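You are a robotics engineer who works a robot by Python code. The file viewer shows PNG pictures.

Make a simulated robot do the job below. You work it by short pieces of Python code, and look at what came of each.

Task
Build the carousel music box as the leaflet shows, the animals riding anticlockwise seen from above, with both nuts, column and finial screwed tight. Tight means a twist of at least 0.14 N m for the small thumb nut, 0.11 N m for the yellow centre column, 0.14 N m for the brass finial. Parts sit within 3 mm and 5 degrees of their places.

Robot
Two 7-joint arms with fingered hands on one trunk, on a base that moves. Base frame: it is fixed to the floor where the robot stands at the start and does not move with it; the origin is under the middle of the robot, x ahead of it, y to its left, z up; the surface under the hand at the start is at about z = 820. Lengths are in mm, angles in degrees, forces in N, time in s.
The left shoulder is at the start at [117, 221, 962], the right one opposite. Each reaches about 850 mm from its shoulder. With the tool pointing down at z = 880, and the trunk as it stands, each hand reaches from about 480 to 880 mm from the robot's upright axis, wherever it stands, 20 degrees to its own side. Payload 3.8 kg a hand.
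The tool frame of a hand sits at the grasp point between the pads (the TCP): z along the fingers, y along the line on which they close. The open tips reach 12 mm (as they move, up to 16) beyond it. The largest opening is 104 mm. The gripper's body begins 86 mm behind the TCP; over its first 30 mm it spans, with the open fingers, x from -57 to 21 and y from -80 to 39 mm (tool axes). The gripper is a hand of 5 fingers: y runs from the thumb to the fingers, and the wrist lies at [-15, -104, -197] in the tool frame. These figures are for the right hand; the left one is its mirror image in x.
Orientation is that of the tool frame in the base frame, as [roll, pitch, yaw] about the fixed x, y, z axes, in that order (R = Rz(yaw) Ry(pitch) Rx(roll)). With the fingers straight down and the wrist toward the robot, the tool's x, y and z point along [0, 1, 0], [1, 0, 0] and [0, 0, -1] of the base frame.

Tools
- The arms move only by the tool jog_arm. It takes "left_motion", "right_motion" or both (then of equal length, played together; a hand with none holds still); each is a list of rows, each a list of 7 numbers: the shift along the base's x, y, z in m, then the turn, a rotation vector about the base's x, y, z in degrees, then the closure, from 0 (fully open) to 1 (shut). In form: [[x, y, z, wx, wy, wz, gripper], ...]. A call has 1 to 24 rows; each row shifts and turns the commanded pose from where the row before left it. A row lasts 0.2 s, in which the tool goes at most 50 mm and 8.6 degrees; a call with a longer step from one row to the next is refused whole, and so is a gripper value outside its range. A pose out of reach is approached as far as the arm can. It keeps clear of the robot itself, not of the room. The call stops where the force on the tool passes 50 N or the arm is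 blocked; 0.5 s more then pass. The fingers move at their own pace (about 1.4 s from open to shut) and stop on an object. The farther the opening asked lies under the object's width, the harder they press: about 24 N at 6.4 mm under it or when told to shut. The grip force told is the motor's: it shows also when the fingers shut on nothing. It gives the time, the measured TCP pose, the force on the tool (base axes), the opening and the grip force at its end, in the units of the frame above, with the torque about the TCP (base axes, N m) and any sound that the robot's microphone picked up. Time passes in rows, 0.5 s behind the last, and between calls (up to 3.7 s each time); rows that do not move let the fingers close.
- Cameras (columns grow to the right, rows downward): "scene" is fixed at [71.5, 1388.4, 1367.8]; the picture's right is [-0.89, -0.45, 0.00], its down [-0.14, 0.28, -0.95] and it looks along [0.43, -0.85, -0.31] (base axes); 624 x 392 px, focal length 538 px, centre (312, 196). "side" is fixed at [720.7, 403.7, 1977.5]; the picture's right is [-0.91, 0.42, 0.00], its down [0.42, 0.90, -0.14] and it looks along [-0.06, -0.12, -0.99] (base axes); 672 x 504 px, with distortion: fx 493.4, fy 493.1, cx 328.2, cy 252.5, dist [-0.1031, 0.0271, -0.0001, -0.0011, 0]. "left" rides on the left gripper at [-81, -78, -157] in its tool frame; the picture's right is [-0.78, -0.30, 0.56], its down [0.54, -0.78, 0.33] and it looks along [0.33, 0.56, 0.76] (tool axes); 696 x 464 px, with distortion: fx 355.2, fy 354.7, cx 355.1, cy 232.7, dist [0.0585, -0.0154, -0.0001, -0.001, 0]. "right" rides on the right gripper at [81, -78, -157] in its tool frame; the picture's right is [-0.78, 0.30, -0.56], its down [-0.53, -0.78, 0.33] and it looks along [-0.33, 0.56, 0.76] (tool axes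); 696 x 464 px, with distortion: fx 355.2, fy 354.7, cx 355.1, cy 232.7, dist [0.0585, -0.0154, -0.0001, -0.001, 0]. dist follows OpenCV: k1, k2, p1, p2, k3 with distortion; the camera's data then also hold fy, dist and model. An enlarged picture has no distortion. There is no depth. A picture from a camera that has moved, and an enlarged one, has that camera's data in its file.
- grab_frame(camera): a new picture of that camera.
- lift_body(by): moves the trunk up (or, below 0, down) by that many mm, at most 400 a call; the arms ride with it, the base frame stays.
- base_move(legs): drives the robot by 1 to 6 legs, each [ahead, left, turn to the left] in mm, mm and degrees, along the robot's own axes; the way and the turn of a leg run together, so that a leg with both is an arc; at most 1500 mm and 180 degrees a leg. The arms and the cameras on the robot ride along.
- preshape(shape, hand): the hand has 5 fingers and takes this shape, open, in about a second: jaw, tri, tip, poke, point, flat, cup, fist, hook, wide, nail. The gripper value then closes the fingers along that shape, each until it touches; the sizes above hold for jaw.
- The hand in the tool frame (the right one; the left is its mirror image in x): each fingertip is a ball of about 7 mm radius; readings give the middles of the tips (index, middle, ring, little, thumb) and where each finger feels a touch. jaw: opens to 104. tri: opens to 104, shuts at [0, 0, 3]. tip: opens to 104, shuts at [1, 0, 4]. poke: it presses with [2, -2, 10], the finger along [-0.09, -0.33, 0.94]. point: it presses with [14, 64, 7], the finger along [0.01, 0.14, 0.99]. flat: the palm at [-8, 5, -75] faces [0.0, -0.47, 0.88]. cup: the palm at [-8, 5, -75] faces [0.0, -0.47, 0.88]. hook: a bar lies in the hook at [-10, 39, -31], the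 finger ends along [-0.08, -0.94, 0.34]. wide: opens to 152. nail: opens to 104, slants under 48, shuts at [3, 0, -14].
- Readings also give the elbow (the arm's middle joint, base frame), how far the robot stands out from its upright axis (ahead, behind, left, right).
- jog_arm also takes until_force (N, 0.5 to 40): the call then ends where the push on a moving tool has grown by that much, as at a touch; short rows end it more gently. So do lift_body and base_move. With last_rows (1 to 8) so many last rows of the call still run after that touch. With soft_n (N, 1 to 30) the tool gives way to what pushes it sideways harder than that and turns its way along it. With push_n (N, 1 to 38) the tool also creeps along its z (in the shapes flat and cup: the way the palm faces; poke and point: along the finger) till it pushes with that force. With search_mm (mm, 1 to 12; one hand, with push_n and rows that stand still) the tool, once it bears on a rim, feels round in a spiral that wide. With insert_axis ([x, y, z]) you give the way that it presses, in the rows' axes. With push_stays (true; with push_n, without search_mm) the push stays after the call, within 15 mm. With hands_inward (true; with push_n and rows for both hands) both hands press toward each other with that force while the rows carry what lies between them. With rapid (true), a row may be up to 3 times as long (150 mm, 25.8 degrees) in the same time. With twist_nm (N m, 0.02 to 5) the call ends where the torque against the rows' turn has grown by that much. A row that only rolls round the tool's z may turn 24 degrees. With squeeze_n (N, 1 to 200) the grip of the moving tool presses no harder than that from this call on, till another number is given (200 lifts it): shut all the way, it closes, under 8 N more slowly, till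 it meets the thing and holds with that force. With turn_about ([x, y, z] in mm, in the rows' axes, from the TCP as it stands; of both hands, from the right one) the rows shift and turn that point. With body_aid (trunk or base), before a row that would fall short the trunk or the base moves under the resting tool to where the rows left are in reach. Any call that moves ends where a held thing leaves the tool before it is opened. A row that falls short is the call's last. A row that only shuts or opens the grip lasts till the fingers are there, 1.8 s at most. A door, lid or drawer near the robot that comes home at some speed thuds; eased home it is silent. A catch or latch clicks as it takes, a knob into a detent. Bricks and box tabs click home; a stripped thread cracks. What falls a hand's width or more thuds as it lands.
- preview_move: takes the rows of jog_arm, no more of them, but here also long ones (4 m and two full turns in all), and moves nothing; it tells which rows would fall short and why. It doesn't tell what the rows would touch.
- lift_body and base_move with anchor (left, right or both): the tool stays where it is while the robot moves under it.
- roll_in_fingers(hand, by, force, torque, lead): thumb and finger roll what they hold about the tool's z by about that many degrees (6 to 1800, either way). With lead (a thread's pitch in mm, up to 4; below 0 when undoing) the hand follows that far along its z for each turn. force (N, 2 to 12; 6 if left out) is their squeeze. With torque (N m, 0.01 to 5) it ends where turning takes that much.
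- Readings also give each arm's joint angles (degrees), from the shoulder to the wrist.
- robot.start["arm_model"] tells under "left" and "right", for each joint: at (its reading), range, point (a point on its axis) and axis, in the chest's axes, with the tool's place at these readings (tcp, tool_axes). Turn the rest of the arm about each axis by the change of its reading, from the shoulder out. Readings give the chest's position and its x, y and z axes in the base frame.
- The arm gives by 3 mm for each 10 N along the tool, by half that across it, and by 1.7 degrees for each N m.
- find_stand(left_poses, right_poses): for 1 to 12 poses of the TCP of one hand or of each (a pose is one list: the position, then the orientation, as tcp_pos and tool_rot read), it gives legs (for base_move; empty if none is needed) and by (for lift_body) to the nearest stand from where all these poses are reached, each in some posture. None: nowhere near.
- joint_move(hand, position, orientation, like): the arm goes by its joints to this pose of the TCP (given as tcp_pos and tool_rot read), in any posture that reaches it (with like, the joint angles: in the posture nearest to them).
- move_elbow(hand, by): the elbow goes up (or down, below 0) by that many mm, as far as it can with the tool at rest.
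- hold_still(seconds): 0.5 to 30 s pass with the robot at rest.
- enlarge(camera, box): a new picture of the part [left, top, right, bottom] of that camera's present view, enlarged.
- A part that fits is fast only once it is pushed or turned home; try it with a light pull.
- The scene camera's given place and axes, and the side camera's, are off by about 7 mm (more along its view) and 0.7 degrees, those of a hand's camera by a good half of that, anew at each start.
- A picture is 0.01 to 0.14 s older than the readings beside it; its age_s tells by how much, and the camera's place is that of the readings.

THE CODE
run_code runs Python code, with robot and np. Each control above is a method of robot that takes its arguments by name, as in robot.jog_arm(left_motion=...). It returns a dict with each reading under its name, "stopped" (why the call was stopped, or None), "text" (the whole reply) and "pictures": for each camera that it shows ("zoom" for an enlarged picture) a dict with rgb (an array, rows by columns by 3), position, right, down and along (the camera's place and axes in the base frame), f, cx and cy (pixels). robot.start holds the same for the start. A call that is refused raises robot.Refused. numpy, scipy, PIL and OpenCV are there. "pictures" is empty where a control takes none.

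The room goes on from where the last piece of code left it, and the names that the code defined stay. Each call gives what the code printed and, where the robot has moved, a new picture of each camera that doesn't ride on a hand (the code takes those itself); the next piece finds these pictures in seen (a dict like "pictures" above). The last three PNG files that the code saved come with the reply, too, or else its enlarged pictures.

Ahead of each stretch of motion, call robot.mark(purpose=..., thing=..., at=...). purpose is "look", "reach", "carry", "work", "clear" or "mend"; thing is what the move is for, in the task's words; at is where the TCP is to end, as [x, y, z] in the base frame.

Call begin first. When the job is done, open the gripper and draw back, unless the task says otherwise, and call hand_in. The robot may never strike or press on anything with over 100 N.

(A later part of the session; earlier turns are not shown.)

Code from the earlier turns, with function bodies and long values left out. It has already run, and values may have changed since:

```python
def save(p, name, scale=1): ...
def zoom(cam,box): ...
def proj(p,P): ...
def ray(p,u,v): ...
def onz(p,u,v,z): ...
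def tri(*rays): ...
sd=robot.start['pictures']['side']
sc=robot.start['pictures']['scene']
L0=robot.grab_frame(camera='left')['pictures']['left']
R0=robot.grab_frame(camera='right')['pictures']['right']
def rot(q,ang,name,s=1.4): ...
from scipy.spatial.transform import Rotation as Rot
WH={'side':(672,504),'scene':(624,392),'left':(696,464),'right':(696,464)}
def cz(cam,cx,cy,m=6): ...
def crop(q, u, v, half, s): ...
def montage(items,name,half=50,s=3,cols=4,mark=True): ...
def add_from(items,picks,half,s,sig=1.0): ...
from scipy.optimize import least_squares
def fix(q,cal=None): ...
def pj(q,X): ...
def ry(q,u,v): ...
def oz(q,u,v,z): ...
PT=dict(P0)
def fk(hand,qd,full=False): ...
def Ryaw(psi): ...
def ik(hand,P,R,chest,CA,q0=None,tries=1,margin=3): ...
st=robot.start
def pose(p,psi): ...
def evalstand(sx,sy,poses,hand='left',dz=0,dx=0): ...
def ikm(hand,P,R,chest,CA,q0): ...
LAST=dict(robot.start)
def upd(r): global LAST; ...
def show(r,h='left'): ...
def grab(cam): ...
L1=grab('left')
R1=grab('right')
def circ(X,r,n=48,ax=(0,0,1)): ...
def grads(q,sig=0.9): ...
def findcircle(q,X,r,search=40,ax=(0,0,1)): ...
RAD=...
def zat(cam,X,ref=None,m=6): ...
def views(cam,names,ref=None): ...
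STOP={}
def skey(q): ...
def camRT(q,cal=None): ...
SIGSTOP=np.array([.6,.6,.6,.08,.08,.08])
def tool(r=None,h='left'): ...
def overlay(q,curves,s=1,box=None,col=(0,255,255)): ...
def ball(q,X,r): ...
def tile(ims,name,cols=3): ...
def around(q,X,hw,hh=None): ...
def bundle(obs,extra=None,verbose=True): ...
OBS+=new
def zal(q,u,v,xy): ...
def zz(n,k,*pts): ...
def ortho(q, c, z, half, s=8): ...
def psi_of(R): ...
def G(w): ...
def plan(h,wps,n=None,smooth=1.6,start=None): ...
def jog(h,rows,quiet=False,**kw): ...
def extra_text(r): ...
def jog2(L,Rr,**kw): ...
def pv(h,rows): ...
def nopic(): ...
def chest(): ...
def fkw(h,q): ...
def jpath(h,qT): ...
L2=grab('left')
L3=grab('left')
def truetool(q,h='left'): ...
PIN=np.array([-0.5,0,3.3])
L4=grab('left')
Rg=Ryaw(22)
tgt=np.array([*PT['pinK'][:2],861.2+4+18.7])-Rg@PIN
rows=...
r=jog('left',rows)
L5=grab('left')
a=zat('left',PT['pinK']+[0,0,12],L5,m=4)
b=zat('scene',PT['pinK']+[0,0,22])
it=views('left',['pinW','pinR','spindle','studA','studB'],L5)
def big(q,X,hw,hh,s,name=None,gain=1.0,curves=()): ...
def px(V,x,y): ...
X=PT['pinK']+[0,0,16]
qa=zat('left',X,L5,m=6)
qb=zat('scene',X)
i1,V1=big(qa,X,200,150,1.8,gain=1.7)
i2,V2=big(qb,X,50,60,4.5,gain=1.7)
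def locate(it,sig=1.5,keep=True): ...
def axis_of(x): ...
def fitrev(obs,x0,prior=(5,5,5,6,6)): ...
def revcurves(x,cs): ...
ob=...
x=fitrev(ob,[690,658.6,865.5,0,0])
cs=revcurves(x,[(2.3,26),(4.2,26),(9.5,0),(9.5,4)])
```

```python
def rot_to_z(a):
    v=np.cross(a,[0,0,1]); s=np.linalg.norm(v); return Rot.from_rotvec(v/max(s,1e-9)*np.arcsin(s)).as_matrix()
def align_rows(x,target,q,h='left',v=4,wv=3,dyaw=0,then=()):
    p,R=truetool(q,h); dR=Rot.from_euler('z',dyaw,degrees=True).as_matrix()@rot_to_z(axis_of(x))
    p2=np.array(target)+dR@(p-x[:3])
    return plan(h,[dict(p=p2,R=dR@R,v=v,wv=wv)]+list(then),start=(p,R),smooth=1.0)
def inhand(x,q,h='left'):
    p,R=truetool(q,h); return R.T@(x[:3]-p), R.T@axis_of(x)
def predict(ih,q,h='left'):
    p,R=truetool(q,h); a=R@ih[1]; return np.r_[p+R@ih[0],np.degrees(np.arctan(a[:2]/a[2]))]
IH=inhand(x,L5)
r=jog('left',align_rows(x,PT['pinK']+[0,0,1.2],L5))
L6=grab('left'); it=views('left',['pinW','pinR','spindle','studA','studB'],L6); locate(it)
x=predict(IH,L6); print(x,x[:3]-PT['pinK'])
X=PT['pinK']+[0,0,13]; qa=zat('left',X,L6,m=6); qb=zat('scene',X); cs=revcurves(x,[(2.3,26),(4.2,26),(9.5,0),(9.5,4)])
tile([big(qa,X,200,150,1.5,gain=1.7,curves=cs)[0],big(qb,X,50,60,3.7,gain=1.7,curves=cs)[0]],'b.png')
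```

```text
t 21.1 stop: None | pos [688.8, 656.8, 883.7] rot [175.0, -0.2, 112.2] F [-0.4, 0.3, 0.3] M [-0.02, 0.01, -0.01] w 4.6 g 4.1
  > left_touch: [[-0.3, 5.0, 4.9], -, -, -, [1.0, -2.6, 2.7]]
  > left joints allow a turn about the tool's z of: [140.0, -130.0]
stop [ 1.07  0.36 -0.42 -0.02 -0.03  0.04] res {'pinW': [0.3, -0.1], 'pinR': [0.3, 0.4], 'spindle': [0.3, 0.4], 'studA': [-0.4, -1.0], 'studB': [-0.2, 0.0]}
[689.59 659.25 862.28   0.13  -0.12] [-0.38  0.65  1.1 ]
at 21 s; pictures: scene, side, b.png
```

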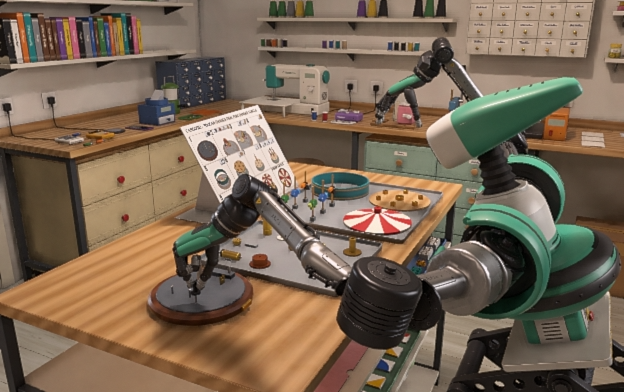

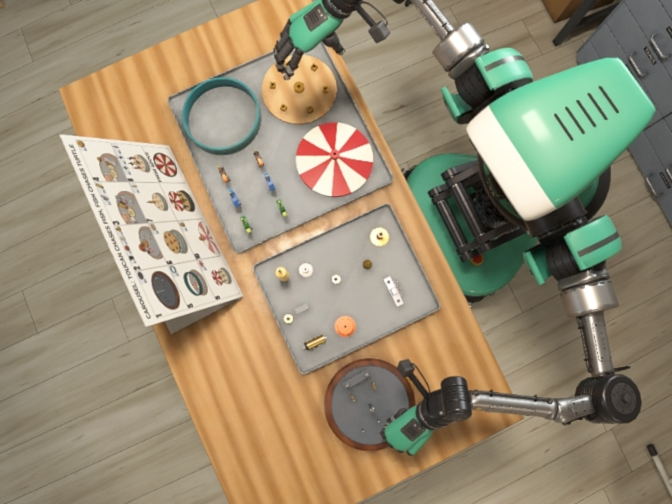

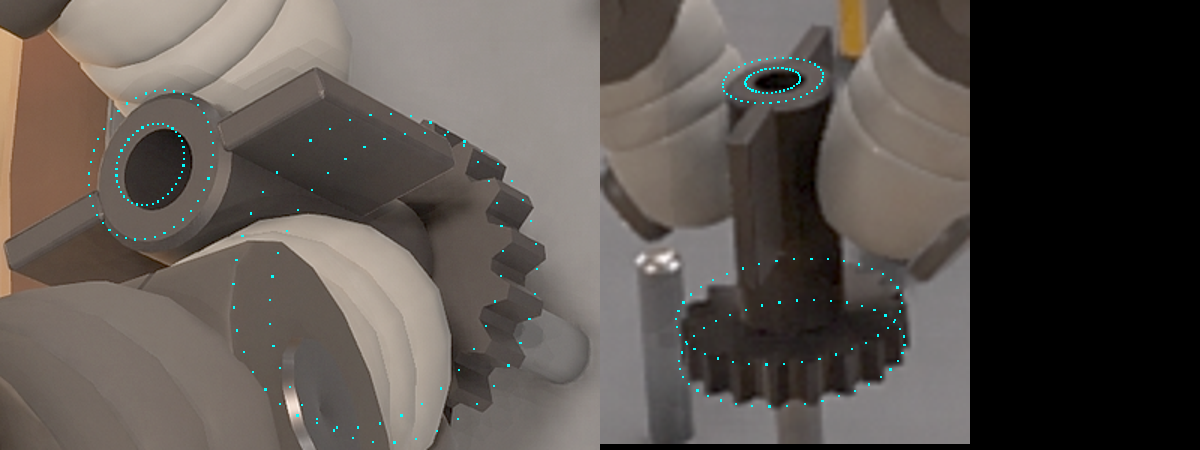

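```python
def retop(x,H,r,qs,search=15):
    T=x[:3]+axis_of(x)*H; rays=[]
    for q in qs:
        (u,v),s=findcircle(q,T,r,search if q['cam'] in('left','right') else 5,ax=axis_of(x)); rays.append(ry(q,u,v))
    T2,e=tri(*rays); print('top shift',T2-T,e); return np.r_[x[:3]+T2-T,x[3:]]
x=retop(x,26,2.3,[qa,qb]); d=PT['pinK']-x[:3]; print(d)
rows=[[d[0]/1000,d[1]/1000,-0.0003,0,0,0,1]]+[[0,0,-0.0015,0,0,0,1]]*2+[[0,0,-0.003,0,0,0,1]]*5+[[0,0,-0.0012,0,0,0,1]]
r=jog('left',rows,until_force=3)
L7=grab('left'); it=views('left',['pinW','pinR','spindle','studA','studB'],L7); locate(it)
IH=inhand(x,L6); x=predict(IH,L7); X=PT['pinK']+[0,0,-3]; qa=zat('left',X,L7,m=6); qb=zat('scene',X); x=retop(x,26,2.3,[qa,qb]); print(x,x[:3]-PT['pinK'])
cs=revcurves(x,[(2.3,26),(4.2,26),(9.5,0),(9.5,4)])
tile([big(qa,X,200,150,1.5,gain=1.7,curves=cs)[0],big(qb,X,50,60,3.7,gain=1.7,curves=cs)[0]],'b.png')
```

```text
top shift [-0.29 -0.44 -0.17] [0.02, 0.02]
[ 0.67 -0.21 -0.93]
t 23.1 stop: None | pos [689.0, 655.7, 864.6] rot [175.1, -0.2, 112.2] F [-0.7, 0.1, 1.6] M [-0.06, -0.04, -0.03] w 4.6 g 4.5
  > left_touch: [[0.0, 5.0, 4.5], -, -, -, [1.6, -2.6, 3.6]]
  > left joints allow a turn about the tool's z of: [150.0, -130.0]
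stop [ 0.91 -0.79 -1.19 -0.02  0.01  0.03] res {'pinW': [-0.1, 0.3], 'pinR': [-0.1, 0.7], 'spindle': [1.2, -0.6], 'studA': [-0.5, -0.3], 'studB': [-0.0, 0.0]}
top shift [ 0.45 -1.84  0.51] [0.47, 0.47]
[689.47 655.84 861.82   0.18  -0.13] [-0.49 -2.77  0.65]
at 23 s; pictures: scene, side, b.png
```

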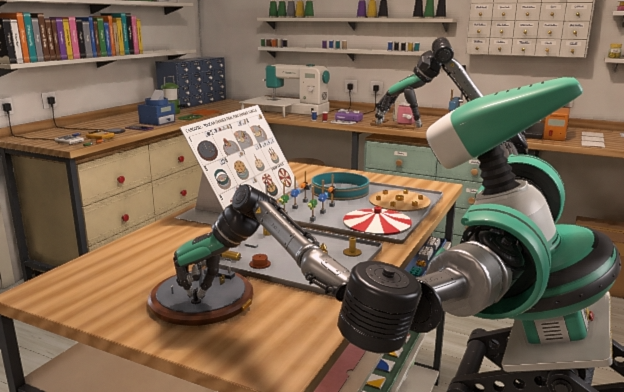

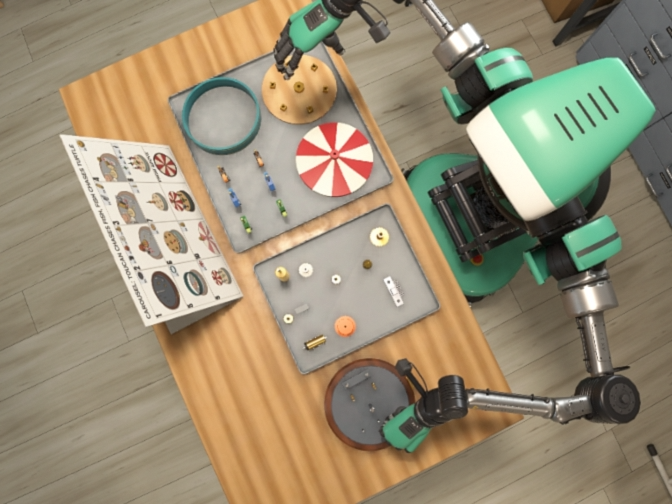

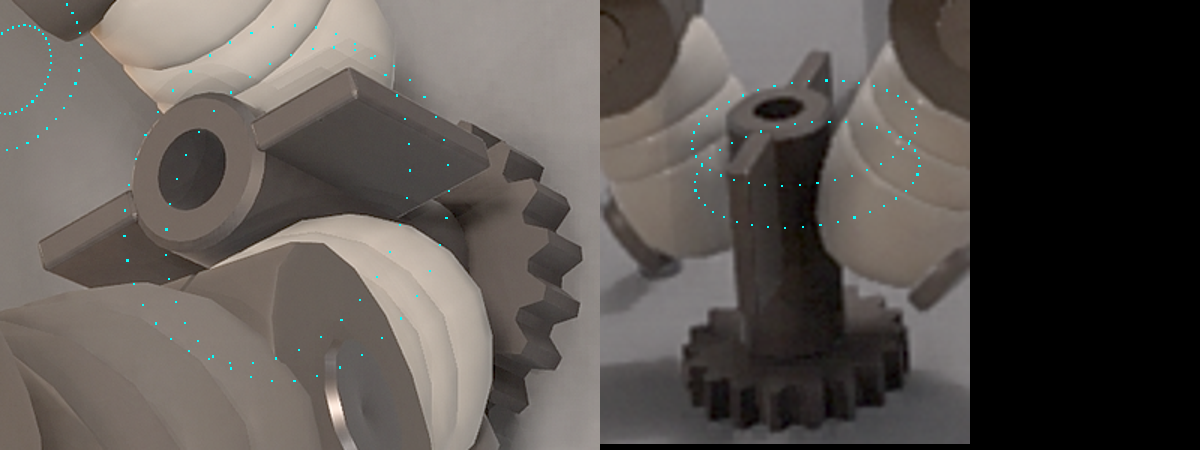

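```python
x=retop(np.r_[PT['pinK'][:2],844,0,0],26,2.3,[qa,qb]); print('governor',x,PT['pinK'])
def grab(cam):
    p=robot.grab_frame(camera=cam)['pictures'][cam]; p['cam']=cam
    if cam in('left','right'): p['tool']=tool(h=cam)
    return p
def truetool(q,h='left'):
    p,R=q['tool']; s=STOP.get(skey(q),np.zeros(6)); t=np.array(q['position']); sR=Rot.from_rotvec(np.radians(s[3:])).as_matrix()
    return t+sR@(p-t)+s[:3], sR@R
def RT(psi,tilt=0): return Rot.from_euler('xyz',[180-tilt,0,90+psi],degrees=True).as_matrix()
def gripto(h,w,**kw): return jog(h,[[0,0,0,0,0,0,G(w) if w>0 else 1.0]],**kw)
sg=bundle(OBS,verbose=1)
robot.mark(purpose='clear',thing='black governor gear',at=[689,656,935])
gripto('left',20,quiet=True)
robot.mark(purpose='reach',thing='red spring barrel',at=[692,426,840])
Rg=RT(0,1.2); tgt=np.array([*PT['red'][:2],836.7])-Rg@PIN
r=jog('left',plan('left',[dict(d=[0,0,35],v=25),dict(d=[-10,-10,45]),dict(p=[685,520,935],R=Rg,g=G(50)),dict(p=tgt+[0,0,45]),dict(p=tgt+[0,0,22],v=25)]))
L=grab('left'); it=views('left',['red','nut1','nut2','white'],L); locate(it); montage(it,'a.png',half=50,s=2,cols=5); save(L,'b.png'); print(r['left_fingertips'])
```

```text
top shift [ 0.12 -0.28 -0.81] [0.01, 0.01]
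governor [690.08 658.33 843.19   0.     0.  ] [689.96 658.6  861.18]
side [-2.5   1.08 -4.98  0.29 -0.11 -0.5 ] +- [1.63 1.44 1.15 0.08 0.09 0.06]
scene [-0.52  0.52 13.13 -0.19  0.05 -0.27] +- [1.31 1.19 1.38 0.06 0.06 0.06]
left [-2.86  4.13 13.89  0.06 -0.12 -0.17] +- [0.5  0.48 0.58 0.07 0.08 0.08]
right [1.08 3.44 1.53 0.01 0.07 0.25] +- [0.59 0.61 0.73 0.09 0.1  0.08]
rms 0.42 worst [('tipleft4_1', 'side', [-0.9, 2.8]), ('pinR', 'scene', [-0.7, -0.2]), ('tipleft0_1', 'scene', [-1.7, 2.4]), ('studB', 'scene', [0.2, 0.6]), ('tipright4_1', 'right', [6.7, -1.7])]
t 27.4 stop: None | pos [693.3, 429.2, 862.2] rot [178.7, 0.2, 89.8] F [-0.1, 0.2, 0.3] M [-0.04, 0.01, 0.02] w 49.2 g 0.1
  > left joints allow a turn about the tool's z of: [150.0, -140.0]
stop [-0.29 -1.26 -0.4  -0.03  0.03  0.02] res {'red': [0.1, 0.4], 'nut1': [0.4, -0.5], 'nut2': [0.1, -0.2], 'white': [-0.3, 0.4]}
[[-0.5, 32.5, 4.0], [9.0, -4.4, -47.2], [25.0, -8.4, -56.1], [37.0, -8.9, -61.9], [-0.5, -32.6, 2.8]]
at 27 s; pictures: scene, side, a.png, b.png
```

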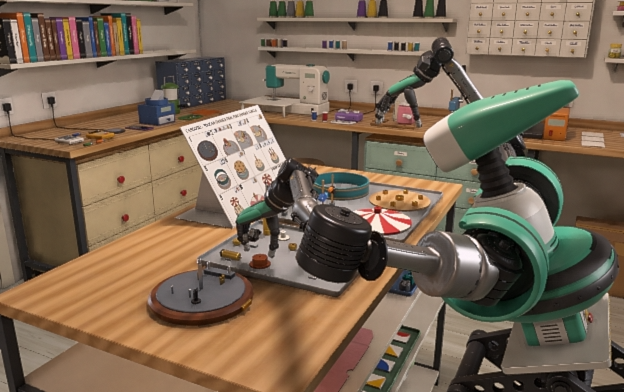

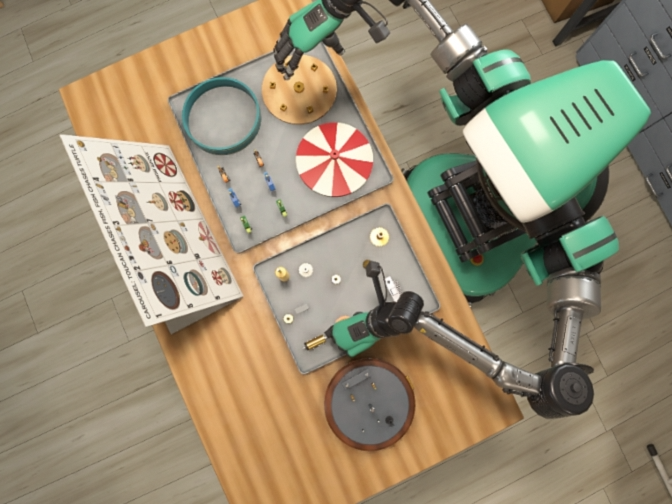

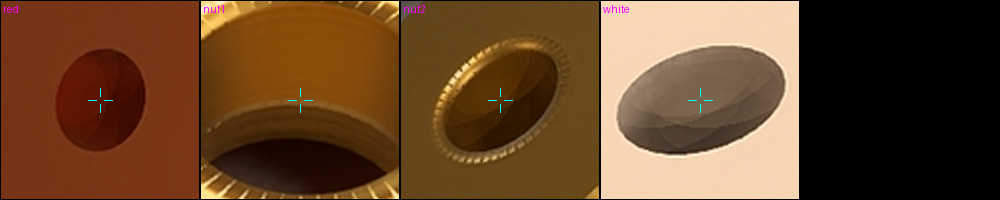

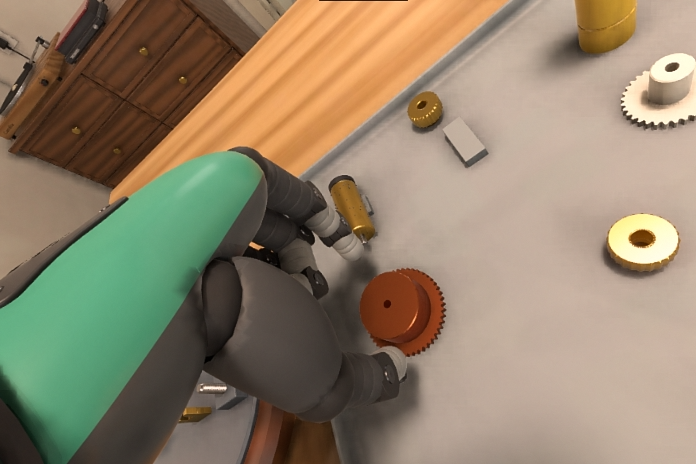

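```python
p,R=truetool(L); tgt=np.array([*PT['red'][:2],836.7])-Rg@PIN
r=jog('left',plan('left',[dict(p=tgt+[0,0,12],R=Rg,v=14,g=G(47)),dict(p=tgt,v=12)],start=(p,R),smooth=1))
r=gripto('left',0,squeeze_n=14); print(r['left_fingertips'])
L=grab('left'); it=views('left',['nut1','nut2','white'],L); locate(it,keep=False); p,R=truetool(L)
qa=zat('left',PT['red'],L,m=6); qb=zat('scene',PT['red']); x=retop(np.r_[PT['red']-[0,0,20],0,0],20,2.3,[qa,qb]); IH=inhand(x,L); print(IH)
cs=revcurves(x,[(2.3,20),(17.8,20),(24.5,0),(24.5,4)]); qa=zat('left',PT['red'],L,m=3)
tile([big(qa,PT['red']-[0,0,10],200,150,1.5,gain=1.4,curves=cs)[0],big(qb,PT['red']-[0,0,10],80,60,3.7,gain=1.4,curves=cs)[0]],'b.png')
```

```text
t 28.5 stop: None | pos [689.4, 427.9, 840.2] rot [178.8, -0.1, 89.8] F [-1.1, 0.6, 0.0] M [-0.03, -0.01, 0.02] w 45.7 g 0.1
  > left joints allow a turn about the tool's z of: [150.0, -150.0]
t 30.0 stop: None | pos [689.9, 427.9, 840.3] rot [178.8, -0.1, 89.8] F [0.3, 0.7, -0.1] M [-0.02, -0.03, -0.01] w 29.5 g 14.2
  > left_mean force: [0.1, 0.11, -0.04]
  > left_touch: [[-1.1, 17.5, 3.5], -, -, -, [-0.3, -18.5, 4.0]]
  > right_mean force: [0.09, 0.01, -0.05]
  > left joints allow a turn about the tool's z of: [150.0, -150.0]
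[[-0.1, 21.4, 3.8], [8.9, -4.5, -54.3], [25.2, -6.9, -59.9], [36.0, -7.2, -67.5], [-0.1, -22.3, 3.1]]
stop [ 0.42 -0.45 -0.4   0.01 -0.02 -0.02] res {'nut1': [0.5, -0.2], 'nut2': [0.3, -1.0], 'white': [-0.6, 0.6]}
top shift [-1.9  -0.49 -0.03] [0.1, 0.1]
(array([-1.53, -1.09, 16.03]), array([ 0.  ,  0.02, -1.  ]))
at 30 s; pictures: scene, side, b.png
```

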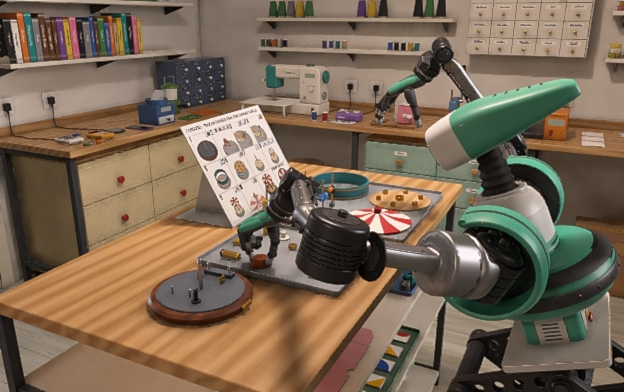

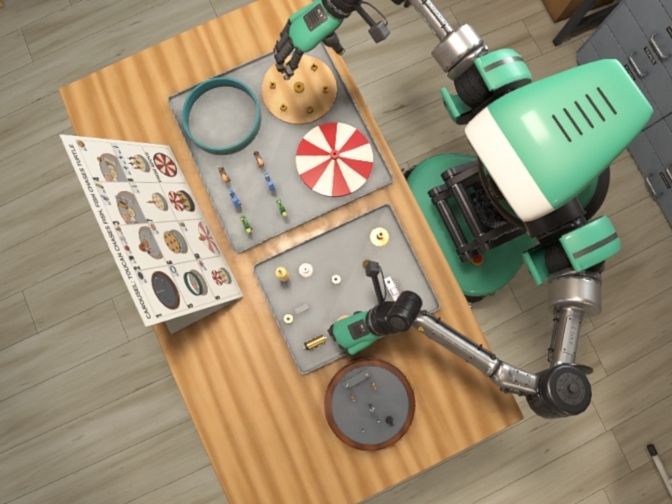

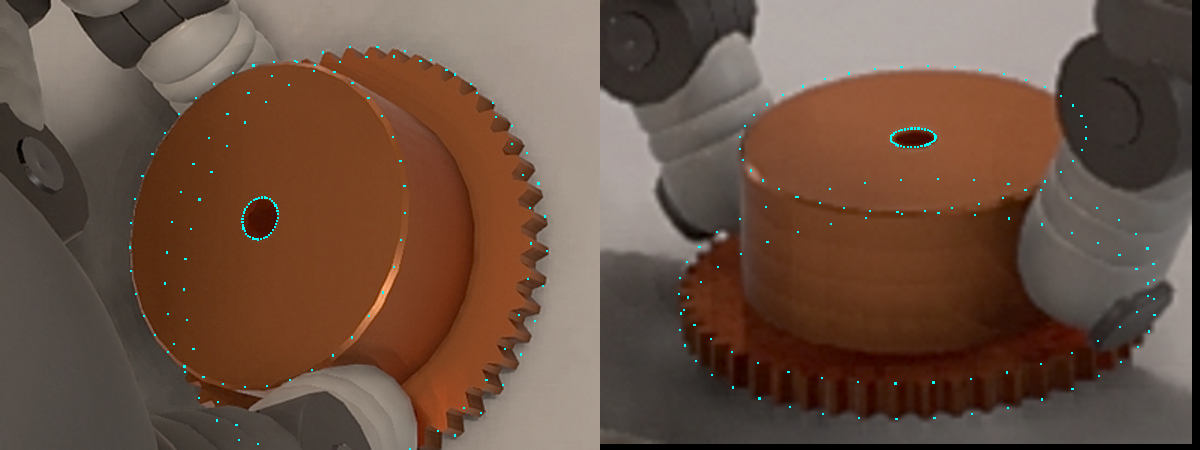

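```python
def place_pose(IH,B,psi):
    """tool pose that holds the part upright with its bottom at B"""
    R=Ryaw(psi); R=rot_to_z(R@IH[1])@R; return np.array(B)-R@IH[0],R
robot.mark(purpose='carry',thing='red spring barrel',at=[753,653,860])
tp,Rp=place_pose(IH,PT['pinR']+[0,0,3.0],0)
r=jog('left',plan('left',[dict(d=[0,0,35],v=22),dict(p=[730,530,950]),dict(p=[tp[0],tp[1]-5,948],R=Rp),dict(p=tp+[0,0,20],v=30),dict(p=tp,v=12)],start=(p,R)))
def measure(H,rt,names,cs,Xoff=10,mh=3,hw=80,gain=1.4,keep=True):
    global L,qa,qb,x
    L=grab('left'); it=views('left',names,L); locate(it,keep=keep); x=predict(IH,L); T=x[:3]+axis_of(x)*H
    qa=zat('left',T,L,m=6); qb=zat('scene',T); x=retop(x,H,rt,[qa,qb]); X=x[:3]+[0,0,Xoff]; qa=zat('left',X,L,m=mh); c=revcurves(x,cs)
    global V1,V2
    i1,V1=big(qa,X,200,150,1.5,gain=gain,curves=c); i2,V2=big(qb,X,hw,hw*.75,300/hw,gain=gain,curves=c); tile([i1,i2],'b.png'); print('x',x); return x
CS={'red':[(2.3,20),(17.8,20),(24.5,0),(24.5,4)],'white':[(2.3,20),(6.9,20),(16.6,0),(16.6,4)],'brass':[(4.3,38),(7.8,38),(22.5,0),(22.5,4)]}
x=measure(20,2.3,['spindle','studA','studB'],CS['red']); print(x[:3]-PT['pinR'])
```

```text
t 33.1 stop: None | pos [752.5, 654.9, 880.2] rot [178.9, 0.1, 90.2] F [0.5, -0.5, -2.0] M [0.0, -0.04, 0.01] w 29.2 g 14.4
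  > left_touch: [[-0.4, 16.8, 3.7], -, -, -, [-0.5, -17.8, 2.9]]
  > left joints allow a turn about the tool's z of: [80.0, -120.0]
stop [-0.57 -0.51  0.52  0.02  0.07 -0.05] res {'spindle': [0.3, -4.4], 'studA': [-7.6, -0.2], 'studB': [1.2, 19.2]}
top shift [ 1.61  0.71 -0.95] [0.02, 0.02]
x [752.64 653.52 863.65   0.19   0.19]
[0.19 0.55 1.99]
at 33 s; pictures: scene, side, b.png
```

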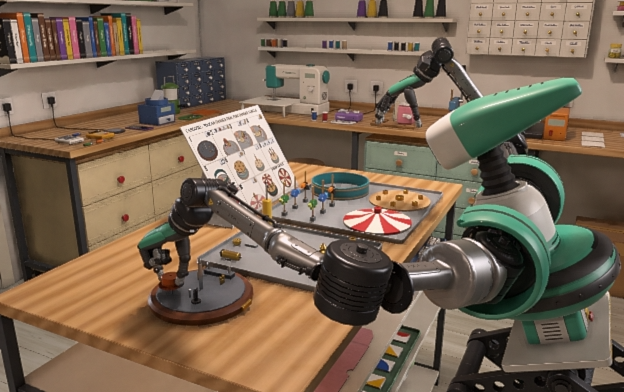

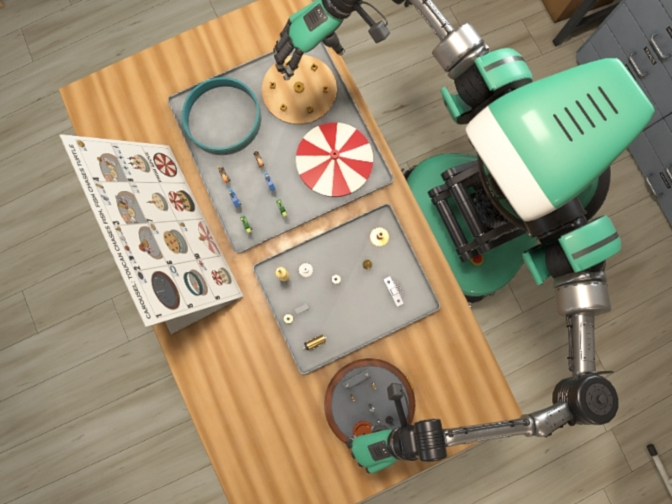

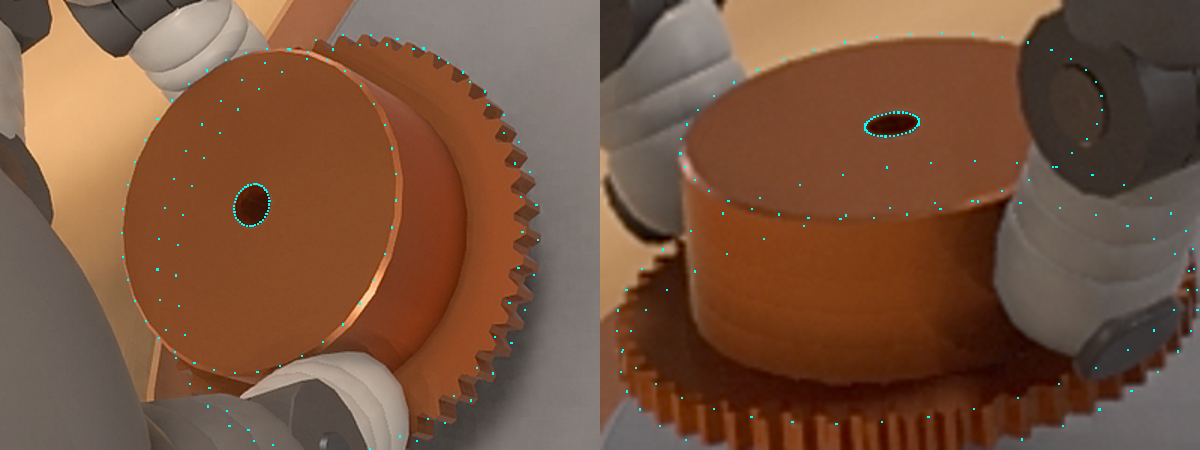

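```python
OBS=[o for o in OBS if skey(o[1])!=skey(L)]; STOP.pop(skey(L),None)
PT['govTop']=np.array([690.08,658.33,869.2])+PT['pinK']-[689.96,658.6,861.18]; RAD['govTop']=2.3
def views(cam,names,ref=None,search=25):
    ref=ref or {'side':sd,'scene':sc}.get(cam) or grab(cam); it=[]; W,H=WH[cam]
    for k in names:
        u,v=pj(ref,PT[k])[0]
        if not(14<u<W-14 and 14<v<H-14): continue
        q=zat(cam,PT[k],ref); u,v=pj(q,PT[k])[0]
        if k in RAD: (u,v),s=findcircle(q,PT[k],RAD[k],search)
        it.append((k,q,u,v))
    return it
it=views('left',['spindle','pinW','govTop','studA','studB'],L,40); montage(it,'a.png',half=70,s=1.5,cols=5); save(L,'c.png')
locate(it,keep=False)
```

```text
stop [-0.21 -0.36 -0.39  0.01 -0.02 -0.06] res {'spindle': [1.3, 0.7], 'pinW': [0.2, -0.0], 'govTop': [-1.8, -0.7], 'studA': [-0.1, -0.1]}
at 33 s; pictures: a.png, c.png
```

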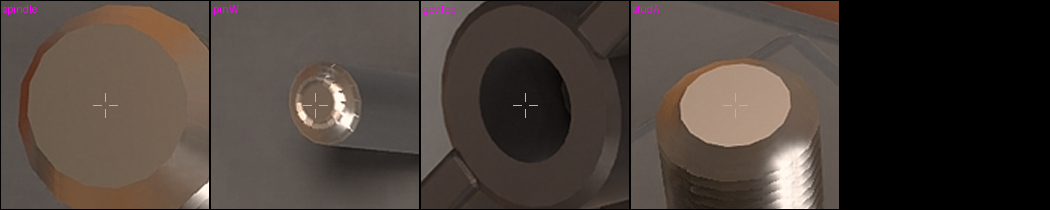

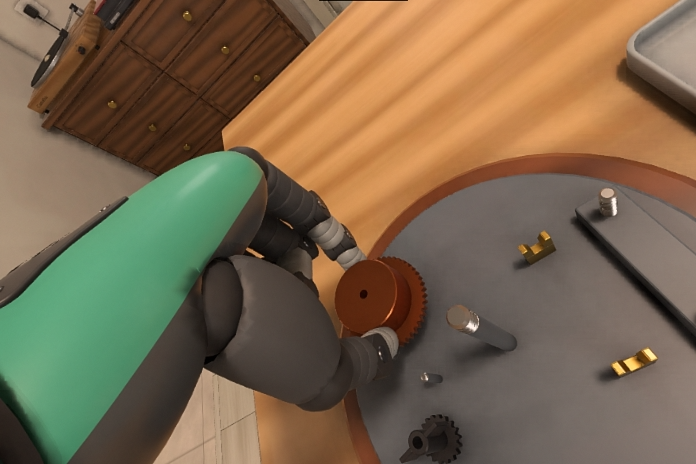

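```python
qa=zat('left',x[:3]+[0,0,20],L); x=retop(x,20,2.3,[qa,qb]); IH=inhand(x,L); d=PT['pinR']-x[:3]; print(d,IH)
def descend(d,depth,h='left',first=2,step=3.0,force=3,g=1.0,**kw):
    """d: offset to the target's tip; goes there, then 'depth' further down"""
    rows=[[d[0]/1000,d[1]/1000,min(d[2]+0.8,0)/1000,0,0,0,g]]; left=depth-d[2]+min(d[2]+0.8,0)
    for i in range(first): rows.append([0,0,-0.0015,0,0,0,g]); left-=1.5
    n=int(np.ceil(left/step)); rows+=[[0,0,-left/n/1000,0,0,0,g]]*n
    return jog(h,rows,until_force=force,**kw)
assert np.hypot(*d[:2])<1.5
r=descend(d,18.6)
x=measure(20,2.3,['spindle','pinW','govTop','studA'],CS['red']); print(x[:3]-PT['pinR'])
```

```text
top shift [ 0.21 -0.22 -0.14] [0.0, 0.0]
[-0.4  -0.33 -1.85] (array([-1.16,  0.11, 16.35]), array([ 0.  ,  0.02, -1.  ]))
t 34.6 stop: stopped in row 5 (left hand): the force on the tool changed by as much as was asked; the commanded pose now lies on the row's line, as far along as the tool got | pos [752.4, 655.0, 878.1] rot [178.9, 0.0, 90.2] F [1.5, 1.2, -1.0] M [0.03, -0.02, -0.03] w 29.0 g 13.7
  > left_touch: [[-0.7, 18.1, 3.4], -, -, -, [-1.7, -17.7, 2.4]]
  > left joints allow a turn about the tool's z of: [80.0, -120.0]
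  > stopped in row 5 (left hand): the force on the tool changed by as much as was asked; the commanded pose now lies on the row's line, as far along as the tool got
stop [-0.11 -0.67  0.07 -0.02 -0.02 -0.08] res {'spindle': [0.5, 0.8], 'pinW': [0.4, 0.5], 'govTop': [-1.6, -1.3], 'studA': [0.3, -0.4]}
top shift [-1.1  -0.12 -1.98] [0.2, 0.2]
x [751.81 652.88 859.86   0.18   0.12]
[-0.64 -0.09 -1.8 ]
at 35 s; pictures: scene, side, b.png
```

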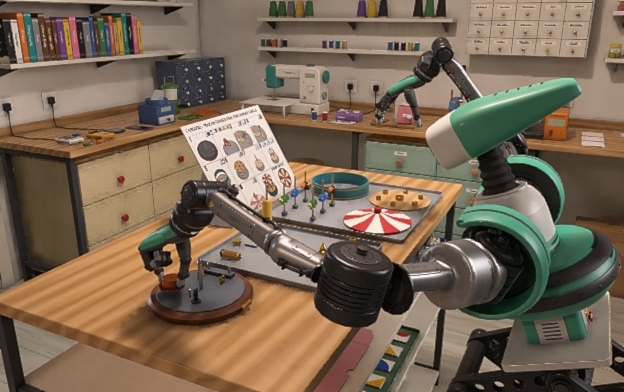

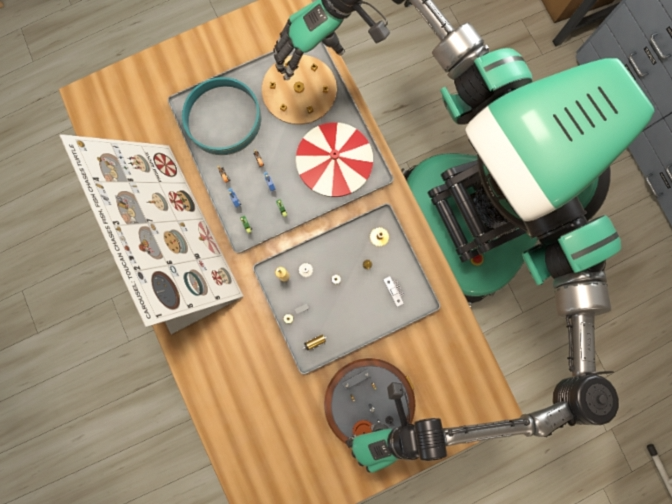

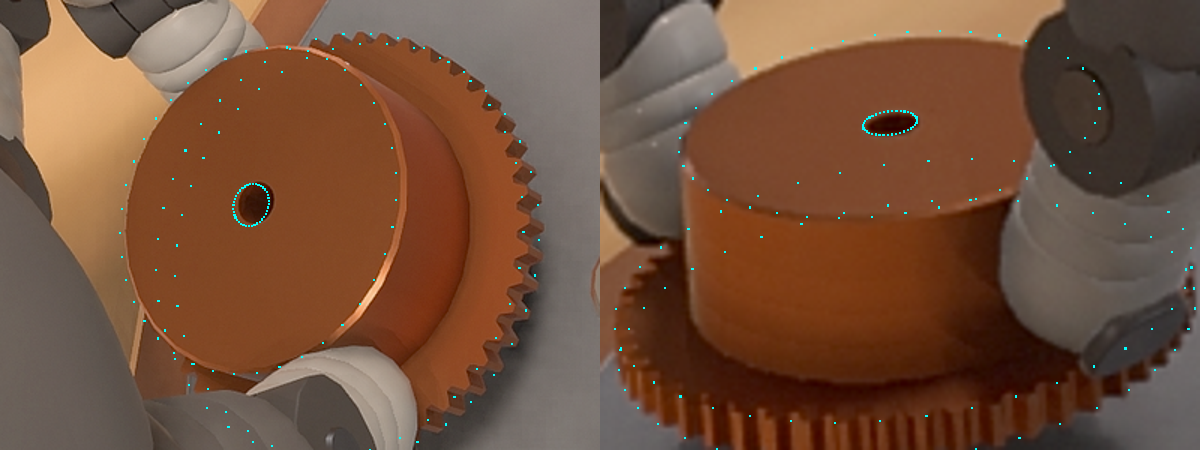

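```python
print(L['position'],qa['position'],L['age_s'],qb['age_s'])
xo=x.copy()
x=measure(20,2.3,['spindle','pinW','govTop','studA'],CS['red'],keep=False); print(x[:3]-PT['pinR']); print(L['position'],qa['position'],inhand(x,L))
```

```text
[ 671.8  573.7 1031.6] [ 671.8  573.7 1031.6] 0.024 0.029
stop [-0.12 -0.68  0.04 -0.01 -0.03 -0.09] res {'spindle': [0.7, 1.1], 'pinW': [0.3, -0.3], 'govTop': [-1.6, -0.6], 'studA': [0.2, -0.4]}
top shift [ 0.47  0.05 -1.25] [1.85, 1.85]
x [753.41 653.04 860.58   0.17   0.11]
[ 0.96  0.07 -1.08]
[ 671.8  573.7 1031.6] [ 671.8  573.7 1031.6] (array([-1.11,  0.56, 17.6 ]), array([ 0.  ,  0.02, -1.  ]))
at 35 s; pictures: b.png
```

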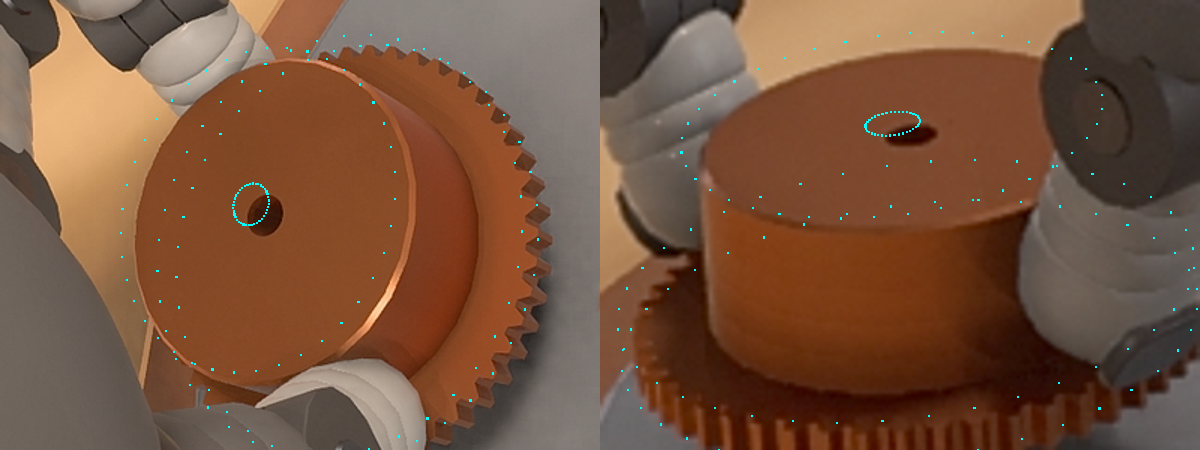

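```python
pairs=[(L0,st['left_tcp_pos'],st['left_tool_rot']),(L1,[455.8,737.2,1063.9],[180,-0.1,89.8]),(L2,[598.6,431.9,978.9],[-179.8,-0.1,109.9]),(L3,[639.3,255.8,881.3],[179.9,0.2,158.2]),(L4,[639.5,256.8,845.8],[179.6,-0.1,158.9]),(L5,[690.3,658.3,888.1],[-179.7,0,112.1]),(L6,[688.8,656.8,883.7],[175,-0.2,112.2]),(L7,[689.0,655.7,864.6],[175.1,-0.2,112.2]),(L,LAST['left_tcp_pos'],LAST['left_tool_rot'])]
Ts=[];Rs=[]
for q,p,e in pairs:
    R=Rot.from_euler('xyz',e,degrees=True).as_matrix(); Rc,t=camRT(q,0); Ts.append(R.T@(t-np.array(p))); Rs.append(R.T@Rc)
Rm=Rot.from_matrix(np.array(Rs)).mean()
for (q,p,e),t,R in zip(pairs,Ts,Rs): print(t,np.degrees((Rot.from_matrix(R)*Rm.inv()).as_rotvec()),STOP.get(skey(q)))
print(np.mean(Ts,0),Rm.as_matrix().T)
for q,p,e in [(R0,st['right_tcp_pos'],st['right_tool_rot']),(R1,[602.1,320.7,1117.7],[179.9,-0.1,89.9])]:
    R=Rot.from_euler('xyz',e,degrees=True).as_matrix(); Rc,t=camRT(q,0); print(R.T@(t-np.array(p)))
nopic()
```

```text
[ -80.68  -78.8  -157.66] [0.03 0.08 0.01] [-0.1  -0.56 -0.07 -0.03 -0.01 -0.05]
[ -82.49  -76.41 -157.94] [ 0.08 -0.15 -0.03] [-0.88 -0.03  0.76  0.02  0.02  0.06]
[ -83.11  -77.21 -157.68] [ 0.04  0.04 -0.02] [ 0.22 -0.29  0.46 -0.02 -0.04 -0.02]
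[ -82.33  -78.17 -156.75] [ 0.04 -0.03 -0.02] [ 0.18  0.48  0.38  0.05 -0.01 -0.02]
[ -81.32  -78.68 -156.9 ] [ 0.04  0.03 -0.01] None
[ -81.14  -78.24 -157.69] [-0.   -0.04 -0.02] [ 0.24  0.21 -1.01 -0.    0.   -0.04]
[ -81.62  -78.52 -157.53] [-0.01  0.04  0.12] [ 0.32  0.34  0.3  -0.02 -0.04  0.03]
[ -80.26  -77.34 -157.76] [-0.12 -0.05  0.06] [ 0.18 -0.78 -0.42 -0.01  0.02  0.01]
[ -81.02  -77.92 -155.02] [-0.09  0.08 -0.1 ] [-0.12 -0.68  0.04 -0.01 -0.03 -0.09]
[ -81.55  -77.92 -157.22] [[-0.78 -0.3   0.56]
 [ 0.53 -0.78  0.33]
 [ 0.33  0.56  0.76]]
[  81.5   -75.78 -158.47]
[  82.14  -76.17 -156.59]
at 35 s; pictures: n.png
```

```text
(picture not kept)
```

```python
MNT={'left':(np.array([-81.4,-78.0,-157.3]),Rm.as_matrix())}
Rr_=Rot.from_matrix(np.array([Rot.from_euler('xyz',e,degrees=True).as_matrix().T@camRT(q,0)[0] for q,e in [(R0,st['right_tool_rot']),(R1,[179.9,-0.1,89.9])]])).mean().as_matrix()
MNT['right']=(np.array([81.4,-78.0,-157.3]),Rr_)
def truetool(q,h=None,stop=True):
    h=q['cam']; Rc,t=camRT(q,0); s=STOP.get(skey(q),np.zeros(6)) if stop else np.zeros(6)
    Rc=Rot.from_rotvec(np.radians(s[3:])).as_matrix()@Rc; R=Rc@MNT[h][1].T
    return t+s[:3]-R@MNT[h][0],R
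tips={'left':([-0.3,58.0,3.5],[0.1,-59.3,2.6]),'right':([5.9,58.4,2.5],[-0.2,-59.5,1.7])}
TIES=[]
for h,ref in (('left',L1),('right',R1)):
    p,R=truetool(ref,stop=False)
    for i,t in zip((0,4),tips[h]): TIES.append((f'tip{h}{i}_1',p+R@np.array(t),skey(ref),0.5))
SIGSTOP=np.array([.7,.7,.7,.05,.05,.05])
old=PT['pinK'].copy(); oldb=PT['spindle'].copy()
OBS=[o for o in OBS if o[0]!='govTop' or True]
sg=bundle(OBS,verbose=1); print(PT['pinK']-old,PT['govTop'],PT['pinK'])
def retop(x,H,r,qs,search=25):
    T=x[:3]+axis_of(x)*H; rays=[]
    for q in qs:
        (u,v),s=findcircle(q,T,r,search if q['cam'] in('left','right') else 10,ax=axis_of(x)); rays.append(ry(q,u,v))
    T2,e=tri(*rays); print('top shift',T2-T,e); return np.r_[x[:3]+T2-T,x[3:]]
x=measure(20,2.3,['spindle','pinW','govTop','studA'],CS['red'],keep=False); print(x[:3]-PT['pinR']); print(inhand(x,L))
```

```text
side [-3.85  1.65 -3.43  0.28 -0.11 -0.54] +- [1.65 1.44 1.2  0.08 0.09 0.06]
scene [-0.89 -0.1  15.57 -0.2   0.01 -0.27] +- [1.35 1.2  1.45 0.06 0.06 0.06]
left [-2.28  2.65 14.37  0.06 -0.16 -0.19] +- [0.51 0.47 0.59 0.06 0.07 0.07]
right [0.85 2.36 2.79 0.06 0.07 0.25] +- [0.6  0.64 0.77 0.08 0.09 0.07]
rms 0.38 worst [('studB', 'scene', [0.2, 0.6]), ('pinR', 'scene', [-0.6, -0.2]), ('studB', 'left', [-0.0, -1.7]), ('studA', 'left', [-0.5, -1.7]), ('pinW', 'left', [1.2, -1.6])]
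[ 1.23 -0.46  0.3 ] [693.84 677.62 830.57] [690.75 658.21 862.  ]
stop [-0.12 -0.24  0.42  0.04  0.01  0.  ] res {'spindle': [0.7, -0.2], 'pinW': [0.6, -1.9], 'govTop': [-2.9, 4.0], 'studA': [-0.2, 0.2]}
top shift [ 0.14 -2.3  -0.3 ] [0.02, 0.02]
x [753.06 652.15 859.87   0.13  -0.01]
[-0.54 -0.39 -2.1 ]
(array([-3.47,  0.24, 16.65]), array([ 0.  ,  0.02, -1.  ]))
at 35 s; pictures: b.png
```

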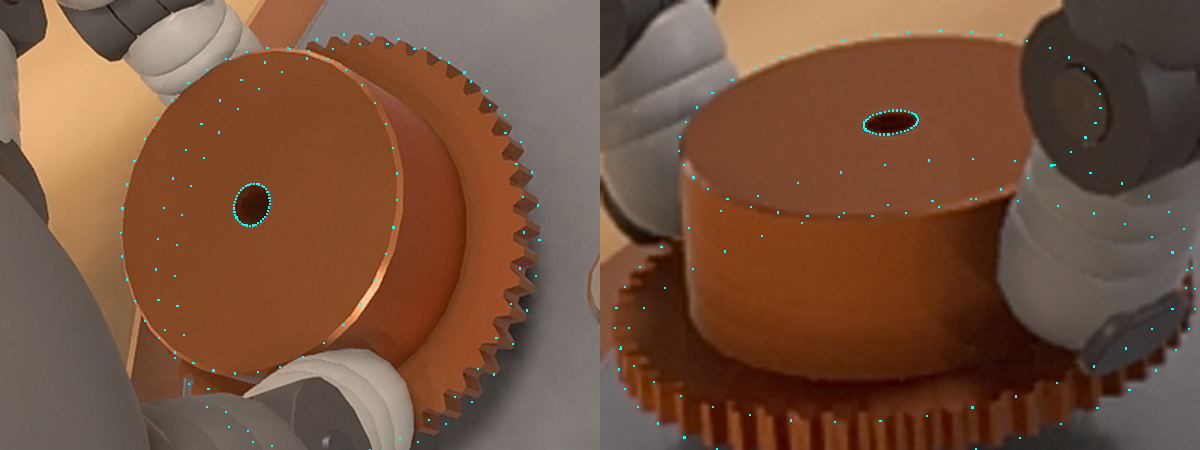

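```python
OBS=[o for o in OBS if o[0]!='govTop']; PT['govTop']=PT['pinK']+[0.12,-0.27,8.0]
ZPL=PT['pinK'][2]-18
rows=[[0.0005,0.0004,-0.0005,0,0,0,1]]+[[0,0,-0.002,0,0,0,1]]*2+[[0,0,-0.003,0,0,0,1]]*4
r=jog('left',rows,until_force=5)
IH=inhand(x,L)
x=measure(20,2.3,['spindle','pinW','govTop','studA'],CS['red'],keep=False); print(x[:3]-PT['pinR'])
```

```text
t 36.4 stop: None | pos [752.9, 656.0, 860.3] rot [178.9, 0.1, 90.2] F [2.3, -1.6, -0.4] M [-0.02, -0.01, 0.02] w 28.8 g 13.9
  > left_touch: [[-0.8, 18.3, 4.3], -, -, -, [-1.1, -17.6, 2.5]]
  > left joints allow a turn about the tool's z of: [80.0, -120.0]
stop [-0.43  0.39  0.44  0.    0.01 -0.  ] res {'spindle': [-0.1, -0.1], 'pinW': [1.5, 1.7], 'govTop': [-1.3, -0.7], 'studA': [0.1, -0.2]}
top shift [-0.14  0.13  0.18] [0.05, 0.05]
x [753.54 652.82 844.48   0.01   0.02]
[ -0.06   0.28 -17.48]
at 36 s; pictures: scene, side, b.png
```

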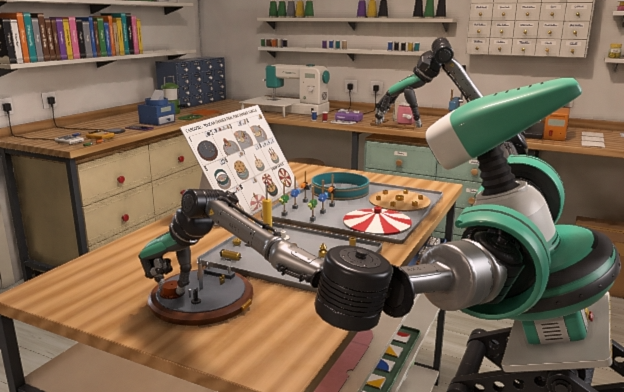

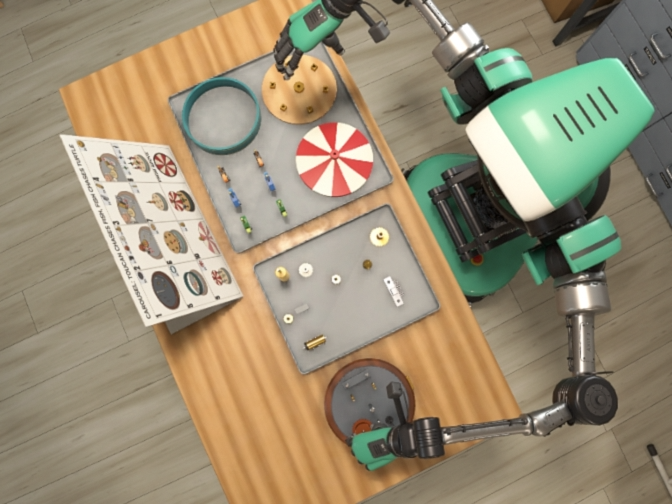

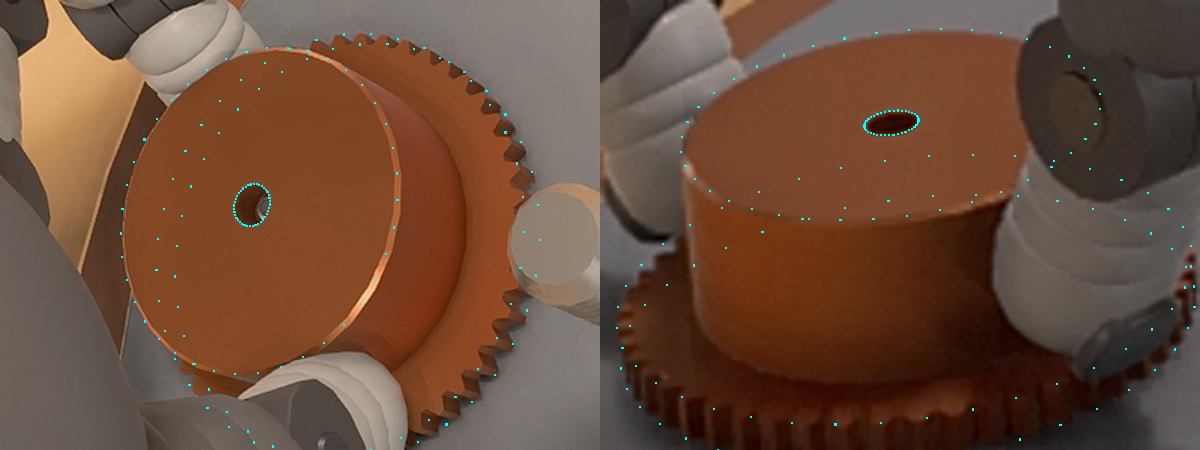

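```python
robot.mark(purpose='clear',thing='red spring barrel',at=[753,656,935])
gripto('left',42,quiet=True)
robot.mark(purpose='reach',thing='white gear',at=[721,268,841])
PIN=np.array([-0.6,0,3.4])
Rg=RT(58,2.5); tgt=np.array([*PT['white'][:2],PT['white'][2]-6.5])-Rg@PIN; print(PT['white'],tgt)
rows=plan('left',[dict(d=[0,0,35],v=25),dict(d=[-5,0,50]),dict(p=[715,520,945],psi=25,g=G(30)),dict(p=[700,340,910],R=Rg),dict(p=tgt+[0,0,45]),dict(p=tgt+[0,0,20],v=20)])
r=jog('left',rows)
L=grab('left'); it=views('left',['white','nut1','nut2'],L); locate(it); montage(it,'a.png',half=50,s=2,cols=5); save(L,'b.png'); print(r['left_fingertips'],truetool(L)[0]-tgt)
```

```text
[721.94 268.79 844.25] [721.36 268.98 841.15]
t 41.3 stop: None | pos [723.0, 265.0, 859.9] rot [177.4, -0.1, 148.0] F [0.0, 0.3, -0.8] M [0.02, -0.04, 0.05] w 28.4 g 0.0
  > left joints allow a turn about the tool's z of: [170.0, -30.0]
stop [ 0.29 -0.21  2.01  0.   -0.03  0.  ] res {'white': [-3.6, -0.3], 'nut1': [35.8, 7.8], 'nut2': [0.1, -10.7]}
[[0.0, 21.9, 3.4], [9.0, -4.5, -46.9], [24.5, -6.2, -56.5], [36.9, -7.9, -61.9], [0.2, -22.9, 3.2]] [ 1.69 -3.3  20.59]
at 41 s; pictures: scene, side, a.png, b.png
```

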